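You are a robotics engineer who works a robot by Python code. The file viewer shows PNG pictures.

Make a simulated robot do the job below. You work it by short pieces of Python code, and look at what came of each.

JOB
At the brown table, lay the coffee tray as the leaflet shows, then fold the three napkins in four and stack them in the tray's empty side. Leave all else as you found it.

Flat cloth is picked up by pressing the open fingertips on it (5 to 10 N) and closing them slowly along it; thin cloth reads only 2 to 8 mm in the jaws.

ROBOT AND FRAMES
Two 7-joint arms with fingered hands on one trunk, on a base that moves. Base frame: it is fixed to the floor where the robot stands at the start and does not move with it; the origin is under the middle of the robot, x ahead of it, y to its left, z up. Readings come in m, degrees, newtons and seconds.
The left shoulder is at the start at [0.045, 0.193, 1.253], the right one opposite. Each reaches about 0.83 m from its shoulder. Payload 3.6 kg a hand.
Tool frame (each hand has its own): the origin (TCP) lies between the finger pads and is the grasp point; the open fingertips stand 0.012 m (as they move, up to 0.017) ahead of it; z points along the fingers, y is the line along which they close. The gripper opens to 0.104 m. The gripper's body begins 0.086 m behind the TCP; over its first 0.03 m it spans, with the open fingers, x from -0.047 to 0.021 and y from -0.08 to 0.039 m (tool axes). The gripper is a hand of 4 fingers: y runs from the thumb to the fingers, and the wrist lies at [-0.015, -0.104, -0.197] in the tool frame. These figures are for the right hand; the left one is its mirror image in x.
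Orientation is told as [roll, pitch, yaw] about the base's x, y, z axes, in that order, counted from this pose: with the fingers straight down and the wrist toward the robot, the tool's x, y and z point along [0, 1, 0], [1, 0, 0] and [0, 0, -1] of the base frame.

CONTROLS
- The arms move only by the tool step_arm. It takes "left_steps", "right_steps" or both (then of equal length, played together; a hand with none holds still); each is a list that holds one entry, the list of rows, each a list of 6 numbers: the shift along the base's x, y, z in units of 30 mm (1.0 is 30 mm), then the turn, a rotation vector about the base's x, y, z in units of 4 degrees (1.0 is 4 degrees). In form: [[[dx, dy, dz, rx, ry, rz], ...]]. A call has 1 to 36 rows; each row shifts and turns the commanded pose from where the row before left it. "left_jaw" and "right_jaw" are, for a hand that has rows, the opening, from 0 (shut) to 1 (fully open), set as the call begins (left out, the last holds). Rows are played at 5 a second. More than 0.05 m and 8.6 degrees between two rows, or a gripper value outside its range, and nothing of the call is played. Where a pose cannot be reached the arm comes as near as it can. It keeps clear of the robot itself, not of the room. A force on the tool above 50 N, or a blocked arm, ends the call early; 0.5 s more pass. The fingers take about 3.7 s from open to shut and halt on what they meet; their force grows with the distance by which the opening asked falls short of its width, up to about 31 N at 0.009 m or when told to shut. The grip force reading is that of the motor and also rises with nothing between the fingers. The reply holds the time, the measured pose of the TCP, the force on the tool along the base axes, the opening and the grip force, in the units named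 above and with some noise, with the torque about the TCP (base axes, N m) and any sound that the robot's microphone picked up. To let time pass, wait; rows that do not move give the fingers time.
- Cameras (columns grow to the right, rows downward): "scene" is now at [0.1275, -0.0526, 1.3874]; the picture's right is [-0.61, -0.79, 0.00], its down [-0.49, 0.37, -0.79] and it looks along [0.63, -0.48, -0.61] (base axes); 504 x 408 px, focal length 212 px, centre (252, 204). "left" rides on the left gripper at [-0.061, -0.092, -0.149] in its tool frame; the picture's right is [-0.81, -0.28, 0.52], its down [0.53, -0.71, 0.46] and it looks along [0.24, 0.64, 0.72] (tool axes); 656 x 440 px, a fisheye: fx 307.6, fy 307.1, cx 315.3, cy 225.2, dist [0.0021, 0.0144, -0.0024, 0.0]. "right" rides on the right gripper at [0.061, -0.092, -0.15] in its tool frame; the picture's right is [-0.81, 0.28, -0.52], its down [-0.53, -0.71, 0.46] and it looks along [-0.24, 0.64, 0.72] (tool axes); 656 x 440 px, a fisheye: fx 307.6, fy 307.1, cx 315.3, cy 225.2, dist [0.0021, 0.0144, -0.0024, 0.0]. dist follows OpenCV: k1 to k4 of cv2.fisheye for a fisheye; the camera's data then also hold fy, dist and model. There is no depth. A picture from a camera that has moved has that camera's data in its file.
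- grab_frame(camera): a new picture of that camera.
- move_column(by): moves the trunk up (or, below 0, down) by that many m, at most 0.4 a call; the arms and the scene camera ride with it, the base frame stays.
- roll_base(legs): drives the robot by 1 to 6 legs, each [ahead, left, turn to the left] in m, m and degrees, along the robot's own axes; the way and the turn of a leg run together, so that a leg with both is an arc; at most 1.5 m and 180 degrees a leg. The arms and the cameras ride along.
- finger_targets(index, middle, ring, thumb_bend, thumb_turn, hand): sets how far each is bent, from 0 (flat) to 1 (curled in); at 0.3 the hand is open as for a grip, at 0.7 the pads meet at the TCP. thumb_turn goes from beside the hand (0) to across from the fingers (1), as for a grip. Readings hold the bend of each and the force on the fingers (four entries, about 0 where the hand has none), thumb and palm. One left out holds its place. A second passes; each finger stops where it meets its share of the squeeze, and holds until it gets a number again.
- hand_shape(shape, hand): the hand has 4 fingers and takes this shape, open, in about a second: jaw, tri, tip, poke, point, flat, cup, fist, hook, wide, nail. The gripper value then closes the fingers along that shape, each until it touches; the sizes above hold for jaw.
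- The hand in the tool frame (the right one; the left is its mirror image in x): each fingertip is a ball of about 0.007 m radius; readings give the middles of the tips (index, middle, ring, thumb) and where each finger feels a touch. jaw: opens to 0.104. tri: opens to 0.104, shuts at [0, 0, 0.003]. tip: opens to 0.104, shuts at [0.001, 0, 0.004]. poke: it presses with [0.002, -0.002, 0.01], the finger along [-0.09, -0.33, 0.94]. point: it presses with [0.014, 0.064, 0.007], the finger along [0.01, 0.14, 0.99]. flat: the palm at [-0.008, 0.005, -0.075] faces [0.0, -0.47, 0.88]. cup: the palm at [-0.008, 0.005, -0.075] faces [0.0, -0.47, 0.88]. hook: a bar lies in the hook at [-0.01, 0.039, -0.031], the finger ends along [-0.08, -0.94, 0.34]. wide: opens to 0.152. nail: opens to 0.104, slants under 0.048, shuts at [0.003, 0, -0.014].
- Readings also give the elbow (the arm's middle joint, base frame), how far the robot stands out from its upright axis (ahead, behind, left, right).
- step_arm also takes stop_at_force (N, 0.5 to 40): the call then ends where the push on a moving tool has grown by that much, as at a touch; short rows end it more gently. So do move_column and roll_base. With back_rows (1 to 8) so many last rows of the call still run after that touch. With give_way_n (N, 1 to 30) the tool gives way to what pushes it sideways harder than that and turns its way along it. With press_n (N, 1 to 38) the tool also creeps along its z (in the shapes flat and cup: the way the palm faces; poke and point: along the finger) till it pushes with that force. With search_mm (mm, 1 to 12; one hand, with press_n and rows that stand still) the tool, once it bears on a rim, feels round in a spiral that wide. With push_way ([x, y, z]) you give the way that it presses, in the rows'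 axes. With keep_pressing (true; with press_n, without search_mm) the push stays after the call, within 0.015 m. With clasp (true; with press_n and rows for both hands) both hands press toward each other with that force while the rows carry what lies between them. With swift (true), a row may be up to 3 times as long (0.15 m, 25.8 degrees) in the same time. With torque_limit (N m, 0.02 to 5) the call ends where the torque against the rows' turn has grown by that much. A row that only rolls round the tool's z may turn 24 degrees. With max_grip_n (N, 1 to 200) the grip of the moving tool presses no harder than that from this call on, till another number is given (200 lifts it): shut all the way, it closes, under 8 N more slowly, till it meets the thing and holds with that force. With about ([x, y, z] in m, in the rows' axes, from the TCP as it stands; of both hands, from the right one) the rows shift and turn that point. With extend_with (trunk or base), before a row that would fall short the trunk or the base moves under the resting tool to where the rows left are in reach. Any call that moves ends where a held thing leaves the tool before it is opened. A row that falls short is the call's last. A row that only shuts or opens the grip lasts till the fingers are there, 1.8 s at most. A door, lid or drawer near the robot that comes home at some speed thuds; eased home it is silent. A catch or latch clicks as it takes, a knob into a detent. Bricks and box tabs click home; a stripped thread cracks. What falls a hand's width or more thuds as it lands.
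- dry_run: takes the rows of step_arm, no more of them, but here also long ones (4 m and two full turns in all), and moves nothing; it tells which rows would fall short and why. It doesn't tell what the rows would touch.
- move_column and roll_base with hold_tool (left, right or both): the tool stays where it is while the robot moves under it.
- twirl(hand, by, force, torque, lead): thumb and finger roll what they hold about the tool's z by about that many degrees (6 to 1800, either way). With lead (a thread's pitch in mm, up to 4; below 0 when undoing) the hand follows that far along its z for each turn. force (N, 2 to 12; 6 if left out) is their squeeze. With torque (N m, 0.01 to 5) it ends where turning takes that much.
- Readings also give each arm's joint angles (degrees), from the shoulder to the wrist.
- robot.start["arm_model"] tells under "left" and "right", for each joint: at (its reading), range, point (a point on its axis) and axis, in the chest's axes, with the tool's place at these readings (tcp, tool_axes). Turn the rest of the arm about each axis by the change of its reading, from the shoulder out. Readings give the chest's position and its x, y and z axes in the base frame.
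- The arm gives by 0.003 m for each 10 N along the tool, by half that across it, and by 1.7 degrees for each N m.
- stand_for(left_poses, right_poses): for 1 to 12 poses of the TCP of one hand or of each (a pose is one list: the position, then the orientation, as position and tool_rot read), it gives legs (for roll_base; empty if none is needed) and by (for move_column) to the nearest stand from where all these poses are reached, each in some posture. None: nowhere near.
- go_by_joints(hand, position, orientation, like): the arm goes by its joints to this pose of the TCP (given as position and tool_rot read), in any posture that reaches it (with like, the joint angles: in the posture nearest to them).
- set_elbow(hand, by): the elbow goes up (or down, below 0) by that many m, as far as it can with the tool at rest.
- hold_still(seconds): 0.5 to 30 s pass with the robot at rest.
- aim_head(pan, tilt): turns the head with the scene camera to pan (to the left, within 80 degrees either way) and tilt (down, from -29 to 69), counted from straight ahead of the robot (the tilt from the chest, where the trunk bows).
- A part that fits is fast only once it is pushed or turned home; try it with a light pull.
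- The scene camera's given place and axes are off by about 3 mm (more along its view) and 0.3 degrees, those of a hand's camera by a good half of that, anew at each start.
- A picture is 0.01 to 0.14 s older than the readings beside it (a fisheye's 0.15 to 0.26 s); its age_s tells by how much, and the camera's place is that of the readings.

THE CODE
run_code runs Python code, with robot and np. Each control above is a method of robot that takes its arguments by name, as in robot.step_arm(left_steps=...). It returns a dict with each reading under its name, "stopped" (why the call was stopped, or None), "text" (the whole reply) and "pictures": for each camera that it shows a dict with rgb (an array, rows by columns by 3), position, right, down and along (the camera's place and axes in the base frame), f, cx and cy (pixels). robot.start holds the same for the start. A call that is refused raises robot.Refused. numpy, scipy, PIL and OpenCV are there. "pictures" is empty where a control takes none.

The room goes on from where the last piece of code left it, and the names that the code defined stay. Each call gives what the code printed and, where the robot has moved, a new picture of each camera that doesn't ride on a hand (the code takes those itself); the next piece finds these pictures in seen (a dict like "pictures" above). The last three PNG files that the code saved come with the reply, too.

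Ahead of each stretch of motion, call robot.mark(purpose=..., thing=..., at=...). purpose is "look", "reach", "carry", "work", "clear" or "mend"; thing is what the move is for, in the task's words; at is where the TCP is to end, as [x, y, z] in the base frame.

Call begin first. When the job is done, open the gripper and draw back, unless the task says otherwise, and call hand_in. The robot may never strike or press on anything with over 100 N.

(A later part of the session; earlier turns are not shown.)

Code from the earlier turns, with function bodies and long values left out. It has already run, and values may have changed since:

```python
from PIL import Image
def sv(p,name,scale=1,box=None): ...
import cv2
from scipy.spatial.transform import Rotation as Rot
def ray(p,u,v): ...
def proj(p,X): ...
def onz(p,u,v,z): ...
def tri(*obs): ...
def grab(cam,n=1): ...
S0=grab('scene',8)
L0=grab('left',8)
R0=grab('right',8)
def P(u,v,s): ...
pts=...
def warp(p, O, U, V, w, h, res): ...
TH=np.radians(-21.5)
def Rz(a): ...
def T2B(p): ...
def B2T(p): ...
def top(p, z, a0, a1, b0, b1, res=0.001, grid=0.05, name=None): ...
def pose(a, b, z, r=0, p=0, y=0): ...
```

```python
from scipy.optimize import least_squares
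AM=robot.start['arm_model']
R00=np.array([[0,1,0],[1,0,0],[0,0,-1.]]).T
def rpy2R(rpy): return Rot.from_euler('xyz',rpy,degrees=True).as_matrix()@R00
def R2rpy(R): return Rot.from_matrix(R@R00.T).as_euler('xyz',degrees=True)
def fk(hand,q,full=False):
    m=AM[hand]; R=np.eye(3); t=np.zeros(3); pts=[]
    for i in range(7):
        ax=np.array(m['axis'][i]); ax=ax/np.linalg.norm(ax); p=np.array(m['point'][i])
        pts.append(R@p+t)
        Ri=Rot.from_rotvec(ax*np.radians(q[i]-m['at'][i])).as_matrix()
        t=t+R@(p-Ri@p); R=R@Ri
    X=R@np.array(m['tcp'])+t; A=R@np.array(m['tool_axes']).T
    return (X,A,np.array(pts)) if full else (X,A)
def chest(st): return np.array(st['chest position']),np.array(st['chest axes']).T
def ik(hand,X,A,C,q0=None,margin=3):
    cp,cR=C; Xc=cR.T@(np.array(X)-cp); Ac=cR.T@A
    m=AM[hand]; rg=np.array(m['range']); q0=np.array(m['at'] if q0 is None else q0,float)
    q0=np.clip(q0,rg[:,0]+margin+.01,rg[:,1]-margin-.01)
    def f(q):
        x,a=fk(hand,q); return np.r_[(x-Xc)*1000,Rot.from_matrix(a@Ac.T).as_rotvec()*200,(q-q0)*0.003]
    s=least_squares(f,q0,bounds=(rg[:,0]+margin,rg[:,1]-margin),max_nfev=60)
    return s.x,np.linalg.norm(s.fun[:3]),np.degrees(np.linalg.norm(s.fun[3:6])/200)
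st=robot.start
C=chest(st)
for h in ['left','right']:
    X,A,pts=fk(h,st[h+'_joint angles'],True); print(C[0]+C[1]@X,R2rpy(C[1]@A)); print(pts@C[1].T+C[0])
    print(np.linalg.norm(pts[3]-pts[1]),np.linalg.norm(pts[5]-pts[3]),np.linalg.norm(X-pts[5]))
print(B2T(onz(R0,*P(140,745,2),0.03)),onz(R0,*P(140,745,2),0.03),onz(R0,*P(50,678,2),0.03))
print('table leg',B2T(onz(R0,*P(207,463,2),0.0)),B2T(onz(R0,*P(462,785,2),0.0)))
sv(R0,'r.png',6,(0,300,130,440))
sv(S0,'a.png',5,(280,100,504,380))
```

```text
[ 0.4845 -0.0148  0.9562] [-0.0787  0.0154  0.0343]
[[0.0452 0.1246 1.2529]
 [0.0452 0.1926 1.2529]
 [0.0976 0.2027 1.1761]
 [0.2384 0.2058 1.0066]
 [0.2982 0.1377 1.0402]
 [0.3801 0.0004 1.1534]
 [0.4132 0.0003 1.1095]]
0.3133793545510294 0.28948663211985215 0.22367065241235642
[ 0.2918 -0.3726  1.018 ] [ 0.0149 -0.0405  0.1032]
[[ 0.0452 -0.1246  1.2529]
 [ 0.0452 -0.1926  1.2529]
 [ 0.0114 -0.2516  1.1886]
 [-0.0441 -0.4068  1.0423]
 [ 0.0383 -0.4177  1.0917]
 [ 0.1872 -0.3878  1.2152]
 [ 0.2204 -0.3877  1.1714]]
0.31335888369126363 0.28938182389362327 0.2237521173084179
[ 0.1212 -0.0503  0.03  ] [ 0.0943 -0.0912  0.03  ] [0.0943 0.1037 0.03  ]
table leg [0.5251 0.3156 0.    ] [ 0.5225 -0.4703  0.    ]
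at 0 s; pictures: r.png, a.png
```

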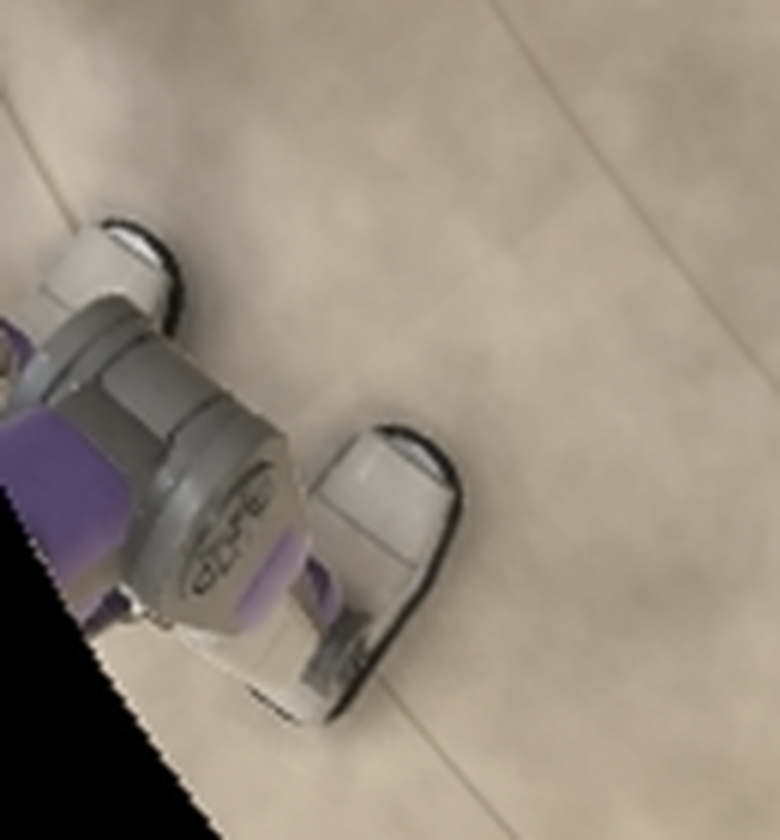

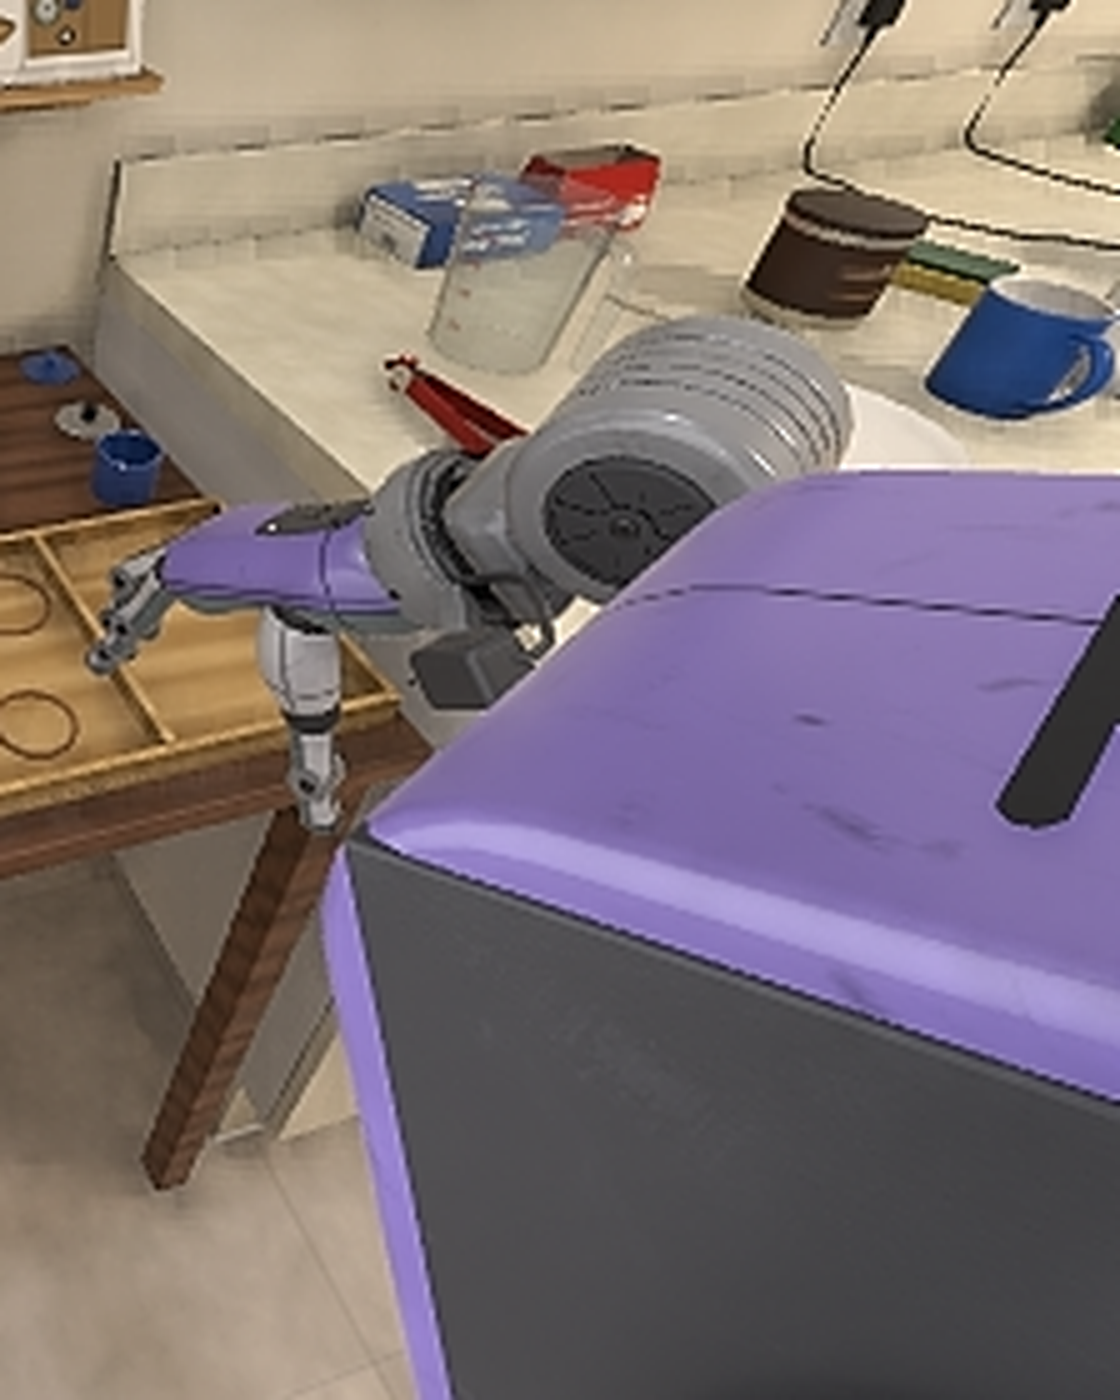

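```python
C0=chest(robot.start); base0=np.array([0.0039,0.0044,0])
def chestT(a,b,hd=0,dz=0):
    R=Rz(np.radians(hd)); return np.array([a,b,dz])+R@(C0[0]-base0), R@C0[1]
targets={'saucer':(1.025,-0.33,0.815),'cup':(0.86,-0.28,0.86),'plate':(0.88,-0.10,0.81),'chamber':(1.06,-0.225,0.85),'press':(0.76,-0.04,0.835),'lid':(0.965,-0.48,0.82),'bowl':(0.85,-0.46,0.84),'blid':(1.075,-0.485,0.82),'white':(0.84,0.02,0.85),
'ring':(0.70,-0.18,0.82),'ringH':(0.70,-0.18,1.02),'ring2':(0.73,-0.29,0.85),'ring3':(0.60,-0.26,0.85)}
for (a,b) in [(0.36,-0.15),(0.42,-0.15),(0.42,-0.05)]:
    print('stand',a,b)
    C=chestT(a,b)
    for k,t in targets.items():
        out=[]
        for yaw in [-20,0,20,45]:
            q,e,er=ik('right',t,rpy2R([0,0,yaw]),C,q0=[50,20,30,90,0,-80,-20]); out.append('%4.0f/%3.0f'%(e,er))
        print('  %8s'%k,out,q.round())
```

```text
stand 0.36 -0.15
    saucer ['   0/  0', '   0/  0', '   0/  0', '   6/  2'] [ 80.   7. -14.  11.  52. -51. -67.]
       cup ['   0/  0', '   0/  0', '   0/  0', '   0/  0'] [ 37.   5.  -2.  97.  30. -86. -38.]
     plate ['   0/  0', '   0/  0', '   0/  0', '   0/  0'] [ 44.  -5. -25.  76.  19. -65. -20.]
   chamber ['   4/  1', '   0/  0', '   2/  0', '  16/  4'] [ 84.  -3.  -9.  11.  37. -46. -55.]
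     press ['   0/  0', '   0/  0', '   0/  0', '   0/  0'] [ 27.  -9. -34. 100.   3. -75. -11.]
       lid ['   0/  0', '   0/  0', '   0/  0', '   0/  0'] [ 69.  16.  23.  30.  29. -72. -79.]
      bowl ['   0/  0', '   0/  0', '   0/  0', '   0/  0'] [ 39.  13.  22.  84.  38. -92. -63.]
      blid ['  17/  3', '  21/  4', '  32/  7', '  49/ 12'] [ 81.  18.  -6.  11.  52. -49. -79.]
     white ['   0/  0', '   0/  0', '   0/  0', '   0/  0'] [ 47. -15. -37.  75.   8. -68.  -4.]
      ring ['   0/  0', '   0/  0', '   0/  0', '   0/  0'] [  9.   2. -18. 122.  15. -78. -26.]
     ringH ['   9/  4', '   4/  1', '   9/  2', '   2/  1'] [  46.   18.  -32.  141.   38. -109.   16.]
     ring2 ['   0/  0', '   0/  0', '   0/  0', '   0/  0'] [ 13.   7.   1. 123.  31. -88. -37.]
     ring3 ['   4/  1', '  17/  2', '  22/  1', '   8/  1'] [-10.  25. -12. 141.  28. -70. -18.]
stand 0.42 -0.15
    saucer ['   0/  0', '   0/  0', '   0/  0', '   0/  0'] [ 57.   6.   4.  55.  32. -71. -56.]
       cup ['   0/  0', '   0/  0', '   0/  0', '   0/  0'] [ 26.   3.   1. 111.  28. -90. -39.]
     plate ['   0/  0', '   0/  0', '   0/  0', '   0/  0'] [ 33.  -5. -25.  91.  14. -71. -20.]
   chamber ['   0/  0', '   0/  0', '   0/  0', '   0/  0'] [ 66.  -3.  -3.  46.  26. -66. -46.]
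     press ['   0/  0', '   0/  0', '   0/  0', '   0/  0'] [ 20.  -4. -42. 110.   0. -77.  -4.]
       lid ['   0/  0', '   0/  0', '   0/  0', '   0/  0'] [ 51.  14.  23.  62.  34. -85. -71.]
      bowl ['   0/  0', '   0/  0', '   0/  0', '   0/  0'] [ 28.  13.  25.  98.  43. -95. -60.]
      blid ['   0/  0', '   0/  0', '   0/  0', '  19/  5'] [ 80.  20.   2.  11.  47. -57. -81.]
     white ['   0/  0', '   0/  0', '   0/  0', '   0/  0'] [ 37. -14. -41.  89.   3. -73.  -2.]
      ring ['   0/  0', '   0/  0', '   0/  0', '   0/  0'] [ -2.   7. -22. 130.  12. -74. -22.]
     ringH ['  18/  5', '  24/  7', '  33/ 10', '  29/  9'] [  61.   28.  -49.  141.   52. -103.   36.]
     ring2 ['   0/  0', '   0/  0', '   0/  0', '   0/  0'] [  1.  10.   1. 133.  33. -85. -34.]
     ring3 ['  14/  3', '  27/  5', '  37/  4', '  29/  5'] [-22.  37. -15. 141.  27. -51. -14.]
stand 0.42 -0.05
    saucer ['   0/  0', '   0/  0', '   0/  0', '   0/  0'] [ 63.  11.  19.  43.  29. -74. -72.]
       cup ['   0/  0', '   0/  0', '   0/  0', '   0/  0'] [ 28.   9.  15. 107.  38. -94. -49.]
     plate ['   0/  0', '   0/  0', '   0/  0', '   0/  0'] [ 29.   4. -15.  98.  24. -74. -29.]
   chamber ['   0/  0', '   0/  0', '   0/  0', '   0/  0'] [ 67.   5.   5.  45.  30. -70. -57.]
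     press ['   0/  0', '   0/  0', '   0/  0', '   0/  0'] [ 12.   2. -27. 121.  10. -79. -17.]
       lid ['   0/  0', '   0/  0', '   0/  0', '   0/  0'] [ 65.  26.  29.  33.  33. -80. -88.]
      bowl ['   0/  0', '   0/  0', '   0/  0', '   0/  0'] [ 33.  23.  31.  82.  49. -96. -71.]
      blid ['   0/  0', '   8/  2', '  21/  5', '  40/ 11'] [ 79.  28. -11.  11.  64. -55. -87.]
     white ['   0/  0', '   0/  0', '   0/  0', '   0/  0'] [ 30.  -5. -30. 103.  10. -79. -13.]
      ring ['   0/  0', '   0/  0', '   0/  0', '   0/  0'] [ -6.  11.  -2. 133.  31. -76. -35.]
     ringH ['  42/ 13', '  52/ 16', '  51/ 16', '  35/ 11'] [ 37.  41. -12. 141.  69. -99.  10.]
     ring2 ['   0/  0', '   0/  0', '   0/  0', '   0/  0'] [  3.   8.  23. 128.  46. -93. -51.]
     ring3 ['  37/  6', '  35/  6', '  24/  5', '  10/  2'] [-37.  35.  15. 141.  55. -52. -36.]
at 0 s; pictures: none, as the robot has not moved
```

```python
sv(S0,'a.png',10,(195,100,325,160))
sv(R0,'r.png',6,(420,0,620,200))
def Pc(u,v,s,box): return (box[0]+(u+0.5)/s-0.5,box[1]+(v+0.5)/s-0.5)
# rectify vertical planes
for a in [0.96]:
    pass
X,e=tri((S0,*P(616,384,3)),(R0,*P(869,38,2))); print(B2T(X),e)
X,e=tri((S0,*P(937,349,3)),(R0,*P(1140,374,2))); print(B2T(X),e)
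for uv in [(866,76),(1096,358)]:
    o,d=ray(R0,*P(*uv,2)); o=B2T(o); d=B2T(d)
    for z in [1.11,1.12,1.13]: print(uv,o+d*(z-o[2])/d[2])
    print('wall',o+d*(1.125-o[0])/d[0])
# counter corner at wall
o,d=ray(S0,*P(906,453,3)); o=B2T(o); d=B2T(d); print('counter',o+d*(1.11-o[0])/d[0])
```

```text
[ 0.9693 -0.0536  1.1228] [0.0015, 0.0015]
[ 0.9899 -0.5112  1.1237] [0.0058, 0.0058]
(866, 76) [ 0.7904 -0.1149  1.11  ]
(866, 76) [ 0.7051 -0.1325  1.12  ]
(866, 76) [ 0.6197 -0.1501  1.13  ]
wall [ 1.125  -0.0458  1.0708]
(1096, 358) [ 0.7881 -0.3904  1.11  ]
(1096, 358) [ 0.7032 -0.36    1.12  ]
(1096, 358) [ 0.6182 -0.3296  1.13  ]
wall [ 1.125  -0.5108  1.0703]
counter [ 1.11   -0.5611  0.9116]
at 0 s; pictures: a.png, r.png
```

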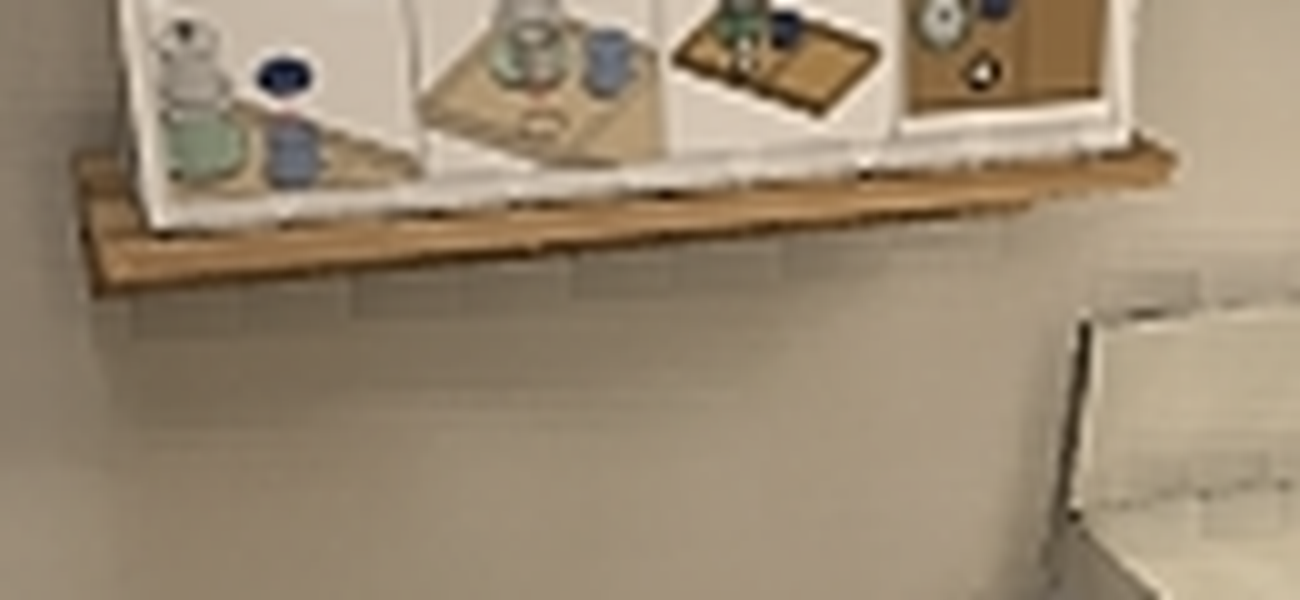

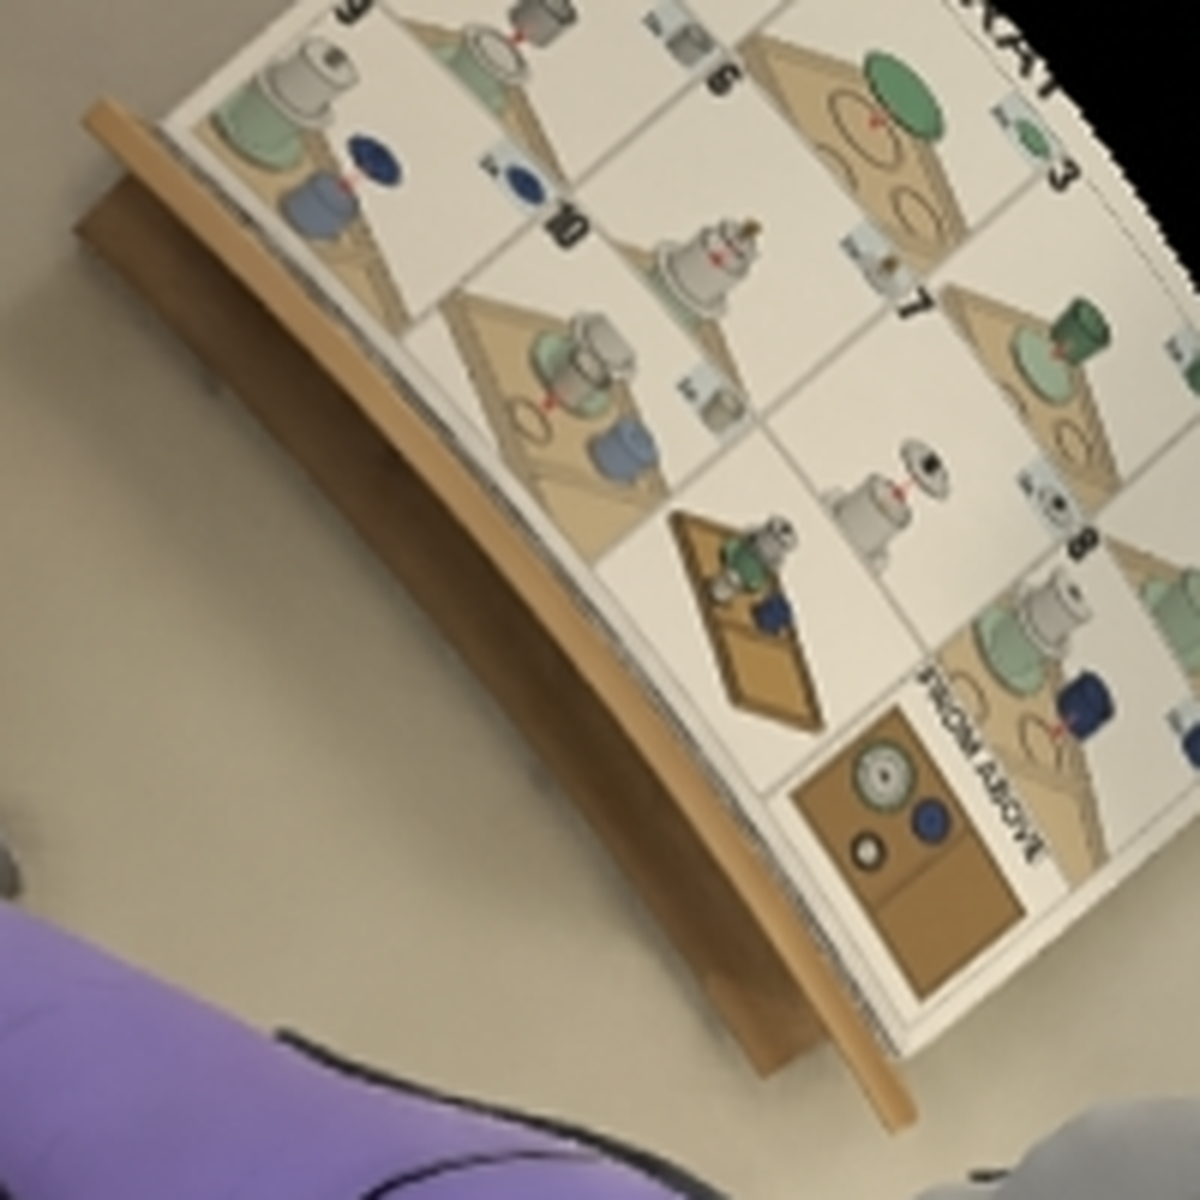

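```python
ST=dict(robot.start)
def upd(r):
    for k,v in r.items():
        if k not in('pictures','text'): ST[k]=v
    return r
def leg_to(a,b,hd):
    x,y,h=ST['robot x, y, heading']; G=T2B([a,b,0]); th=np.radians(hd+np.degrees(TH)-h)
    d=(Rz(-np.radians(h))@(G-np.array([x,y,0])))[:2]
    V=np.eye(2) if abs(th)<1e-4 else np.array([[np.sin(th),-(1-np.cos(th))],[1-np.cos(th),np.sin(th)]])/th
    v=np.linalg.solve(V,d); return [float(v[0]),float(v[1]),float(np.degrees(th))]
def show(h=None):
    for hh in ([h] if h else ['left','right']):
        rp=np.array(ST[hh+'_tool_rot'])-[0,0,np.degrees(TH)]
        print(hh,'T',B2T(ST[hh+'_position']),rp.round(1),'w',ST[hh+'_width'],'gf',ST[hh+'_finger_force'],'F',B2T(ST[hh+'_ft_force']).round(1),'ff',ST[hh+'_finger forces'],'el',B2T(ST[hh+'_elbow']).round(3),'q',ST[hh+'_joint angles'])
    x,y,hd=ST['robot x, y, heading']
    print('base',B2T([x,y,0])[:2],round(hd-np.degrees(TH),1),'chest',B2T(ST['chest position']),'t',ST['time_s'],'stop',ST['stopped'])
lg=leg_to(0.355,-0.17,0); print(lg)
robot.mark(purpose='reach',thing='coffee tray parts',at=[float(v) for v in T2B([0.65,-0.545,1.018])])
r=upd(robot.roll_base(legs=[lg])); print(r['text']); show()
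```

```text
[0.31590009914119643, -0.2396866081202508, -21.5]
time_s: 2.8
left_position: [0.7085, -0.4797, 0.9567]
left_tool_rot: [0.0, 0.0, -21.6]
left_ft_force: [0.0, 0.2, 0.0]
left_wrist_torque: [-0.03, -0.01, -0.01]
left_width: 0.1038
left_finger_force: 0.0
left_shape: jaw
left_bend: [0.3, 0.3, 0.3, 0.3, 0.97]
left_finger forces: [0.0, 0.0, 0.1, 0.1, 0.1, 0.1]
left_fingertips: [[-0.0059, 0.0579, 0.0028], [0.0104, 0.0588, 0.0044], [0.0277, 0.0604, -0.0002], [0.0008, -0.0589, 0.0016]]
left_joint angles: [53.6, 6.2, -45.0, 108.4, 2.6, -102.2, 45.8]
left_elbow: [0.562, -0.185, 1.007]
right_position: [0.397, -0.7417, 1.0185]
right_tool_rot: [0.0, 0.0, -21.6]
right_ft_force: [0.3, 0.0, -0.1]
right_wrist_torque: [0.0, 0.05, 0.02]
right_width: 0.1038
right_finger_force: 0.1
right_shape: jaw
right_bend: [0.3, 0.3, 0.3, 0.3, 0.97]
right_finger forces: [0.0, 0.0, 0.0, 0.1, 0.0, 0.0]
right_fingertips: [[0.0061, 0.0583, 0.0032], [-0.011, 0.0591, 0.0042], [-0.0281, 0.059, -0.0005], [0.0, -0.0586, 0.0021]]
right_joint angles: [-8.5, 39.1, 50.2, 143.5, 60.3, -92.7, 8.7]
right_elbow: [0.073, -0.65, 1.042]
trunk travel left (down, up): [-0.478, 0.058]
robot x, y, heading: [0.2634, -0.2907, -21.5]
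stands out: [0.56, 0.26, 0.28, 0.48]
chest position: [0.2878, -0.2971, 1.2595]
chest axes: [[0.8782, -0.3485, -0.3275], [0.3686, 0.9296, -0.0007], [0.3046, -0.1201, 0.9449]]
head pan, tilt: [-37.5, 37.7]
left T [ 0.835  -0.1867  0.9567] [ 0.   0.  -0.1] w 0.1038 gf 0.0 F [-0.1  0.2  0. ] ff [0.0, 0.0, 0.1, 0.1, 0.1, 0.1] el [0.591 0.034 1.007] q [53.6, 6.2, -45.0, 108.4, 2.6, -102.2, 45.8]
right T [ 0.6412 -0.5446  1.0185] [ 0.   0.  -0.1] w 0.1038 gf 0.1 F [ 0.3  0.1 -0.1] ff [0.0, 0.0, 0.0, 0.1, 0.0, 0.0] el [ 0.306 -0.578  1.042] q [-8.5, 39.1, 50.2, 143.5, 60.3, -92.7, 8.7]
base [ 0.3516 -0.1739] 0.0 chest [ 0.3767 -0.1709  1.2595] t 2.8 stop None
at 3 s; pictures: scene
```

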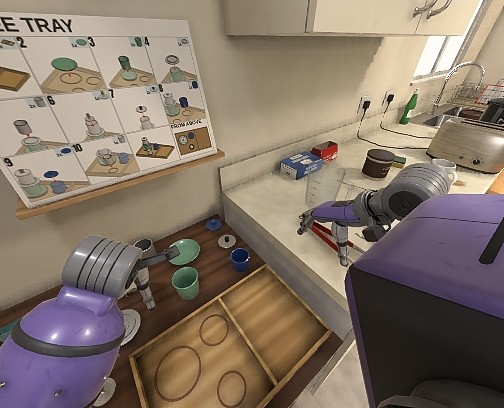

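```python
S1=grab('scene',8); L1=grab('left',8); R1=grab('right',8)
sv(S1,'a.png',6,(0,10,230,215)); sv(L1,'l.png',2); sv(R1,'r.png',2)
```

```text
at 3 s; pictures: a.png, l.png, r.png
```

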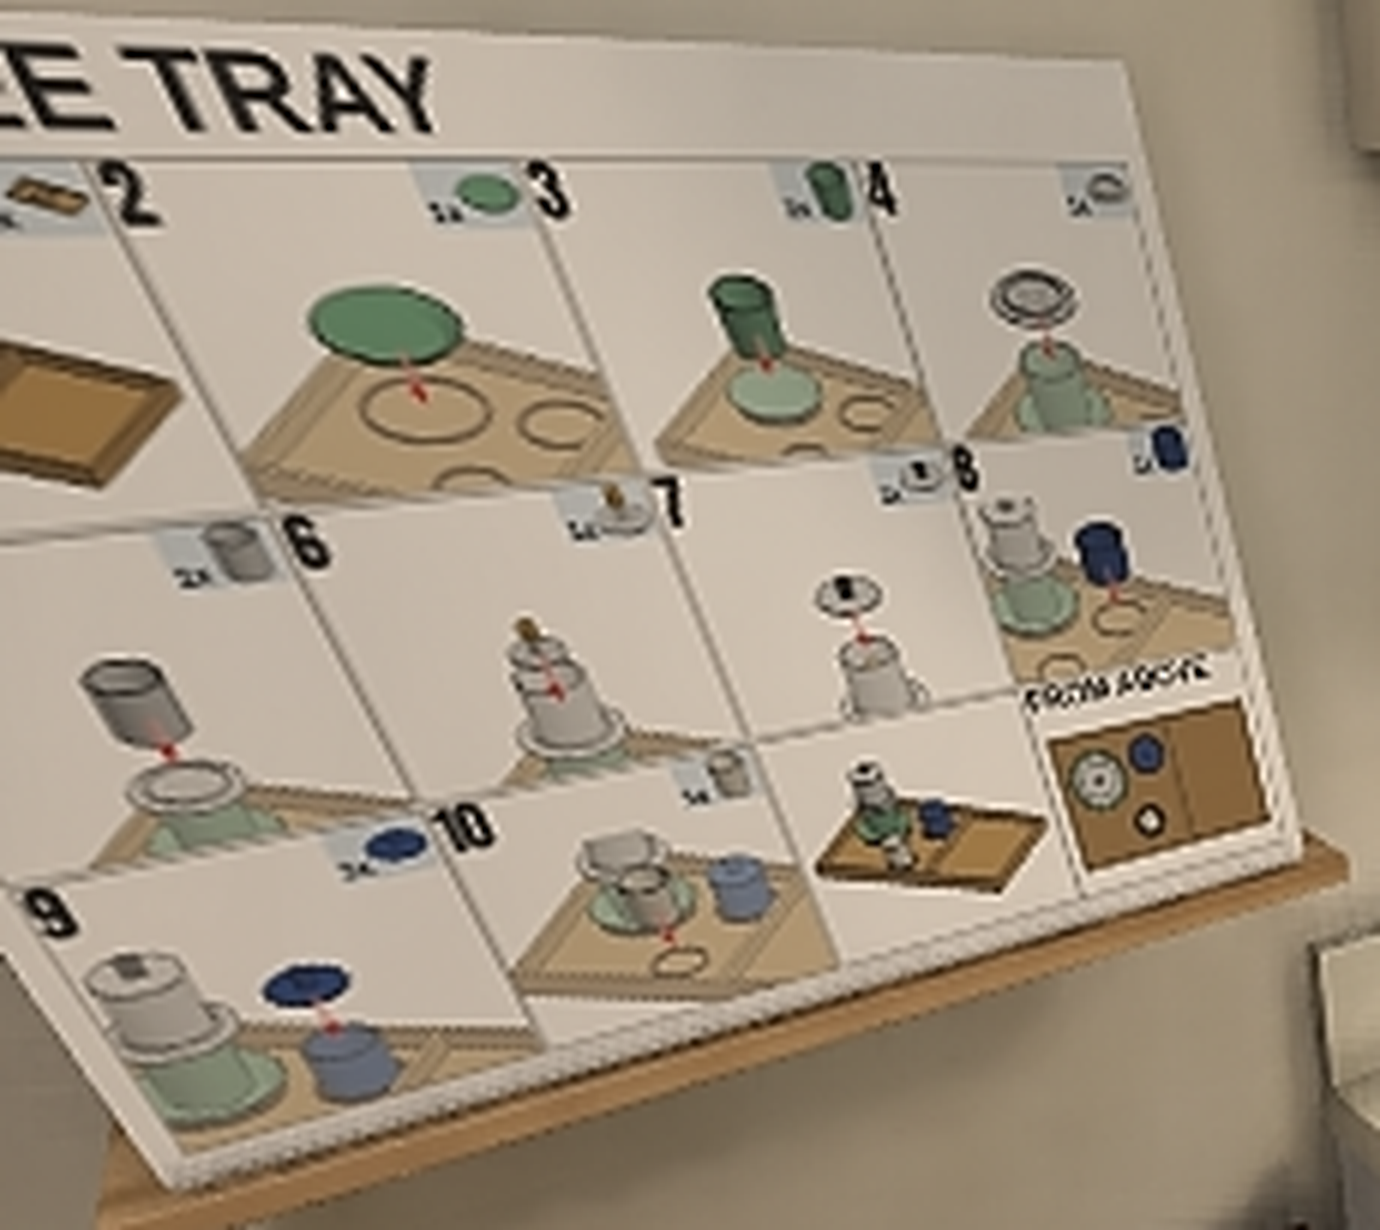

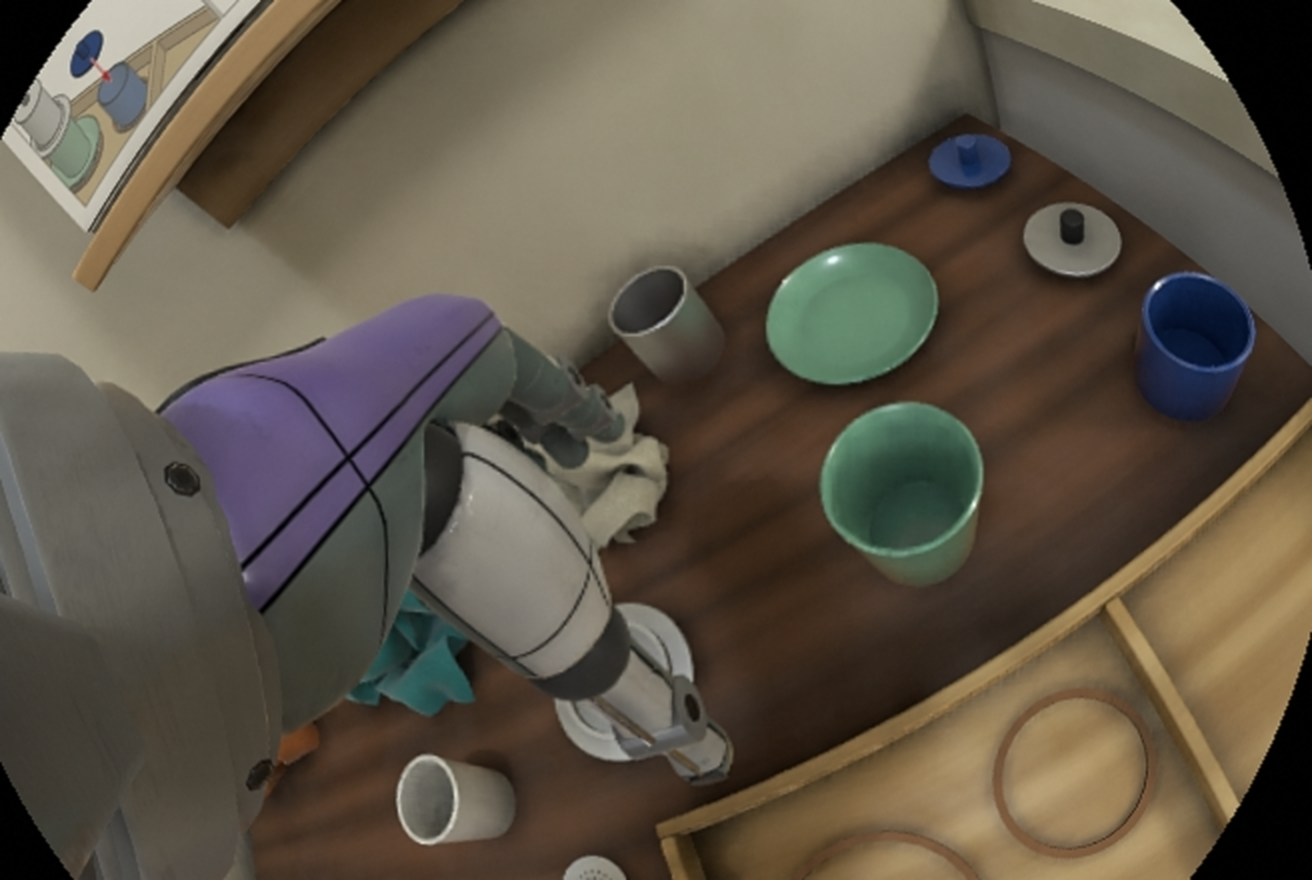

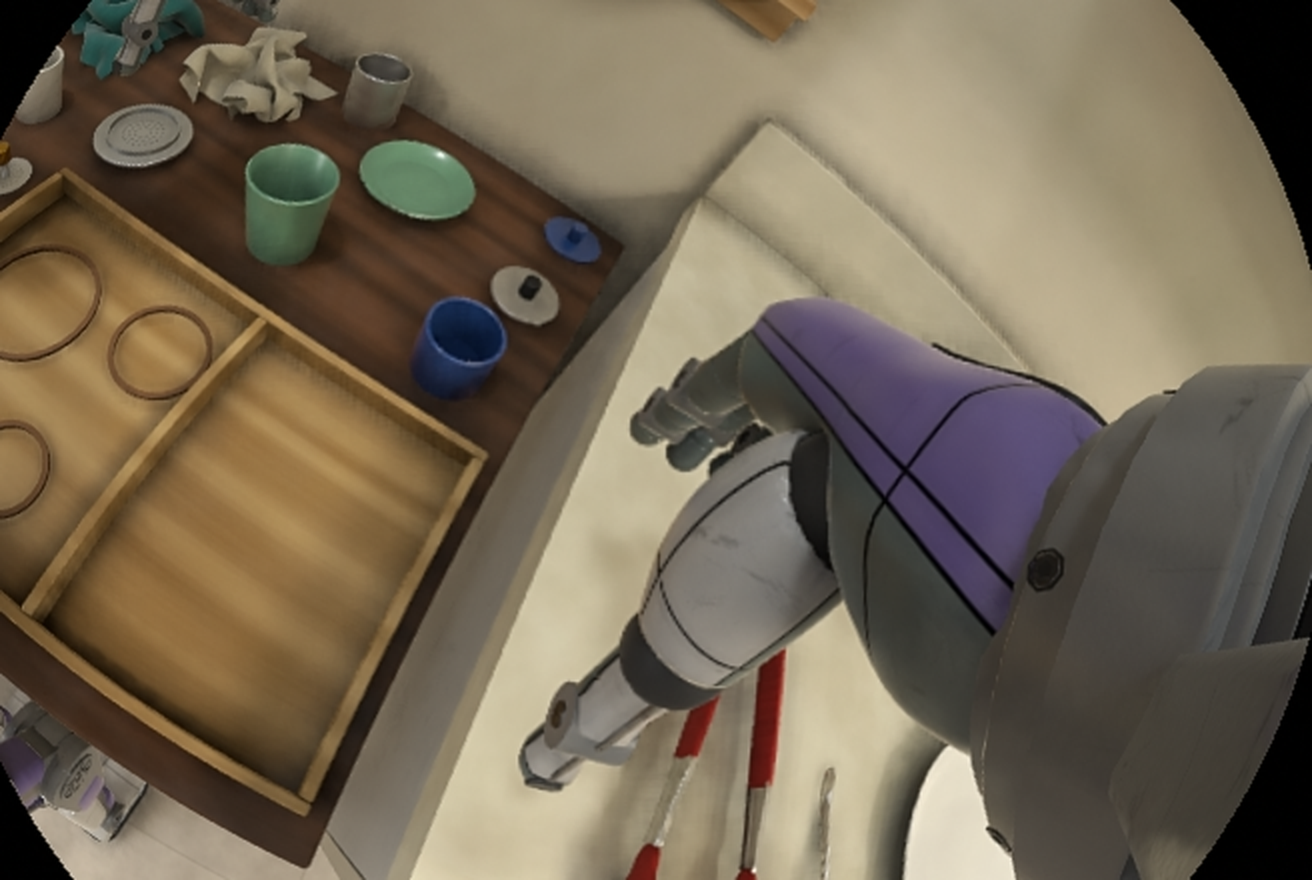

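```python
obs={'saucer':((852,313),(417,180)),'cup':((902,479),(292,174)),'chamber':((648,301),(383,68)),'lid':((1072,239),(525,295)),'lidk':((1072,214),(533,281)),
'blid':((970,161),(572,240)),'blidk':((967,140),(580,229)),'bowl':((1198,321),(466,331)),'ring2':((1074,772),(160,352)),'trayFL':((657,826),(64,170)),'div':((1113,604),(263,322)),'tabFR':((966,113),(623,245))}
for k,(a,b) in obs.items():
    X,e=tri((L1,*P(*a,2)),(R1,*P(*b,2))); print(k,B2T(X),e,proj(S1,X),proj(S0,X))
X,e=tri((L1,*P(427,800,2)),(L0,*P(884,88,2)),(R0,*P(603,173,2))); print('white',B2T(X),e)
X,e=tri((R1,*P(143,135,2)),(L0,*P(1014,75,2)),(R0,*P(674,273,2))); print('plate',B2T(X),e)
sv(S1,'a.png',6,(100,200,340,408)); sv(L1,'l.png',5,(370,40,656,320)); sv(R1,'r.png',5,(0,10,320,220))
```

```text
saucer [ 0.9932 -0.3171  0.8187] [0.0006, 0.0006] [180.8122 253.1497] [265.4152 182.8412]
cup [ 0.8548 -0.2745  0.8743] [0.0009, 0.0009] [181.982  279.5908] [266.9014 189.7313]
chamber [ 1.0517 -0.2156  0.8681] [0.0012, 0.0012] [139.7576 246.9615] [242.7479 171.4075]
lid [ 0.9499 -0.4631  0.8121] [0.0011, 0.0011] [224.6618 242.255 ] [295.5371 184.1049]
lidk [ 0.949  -0.4628  0.8325] [0.0022, 0.0022] [224.2888 238.5411] [296.0834 180.7545]
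blid [ 1.0557 -0.4672  0.8131] [0.0011, 0.0011] [211.2674 225.4929] [287.8558 173.7659]
blidk [ 1.0545 -0.4678  0.8313] [0.0021, 0.0021] [211.0055 222.1541] [288.4018 170.8776]
bowl [ 0.8416 -0.4466  0.851 ] [0.0011, 0.0011] [237.5092 256.8933] [303.5996 189.7416]
ring2 [ 0.7164 -0.2799  0.8112] [0.0015, 0.0015] [211.5153 332.1296] [278.8125 221.0406]
trayFL [ 0.7775 -0.096   0.8269] [0.0018, 0.0018] [123.5826 360.6078] [230.5947 216.7814]
div [ 0.769  -0.3282  0.8299] [0.001, 0.001] [216.9663 300.6086] [285.237  207.5025]
tabFR [ 1.1126 -0.5137  0.8062] [0.0015, 0.0015] [214.6225 214.6408] [291.2518 168.9154]
white [0.8262 0.0248 0.8567] [0.002, 0.0016, 0.0025]
plate [ 0.8615 -0.0943  0.8119] [0.0011, 0.0006, 0.0016]
at 3 s; pictures: a.png, l.png, r.png
```

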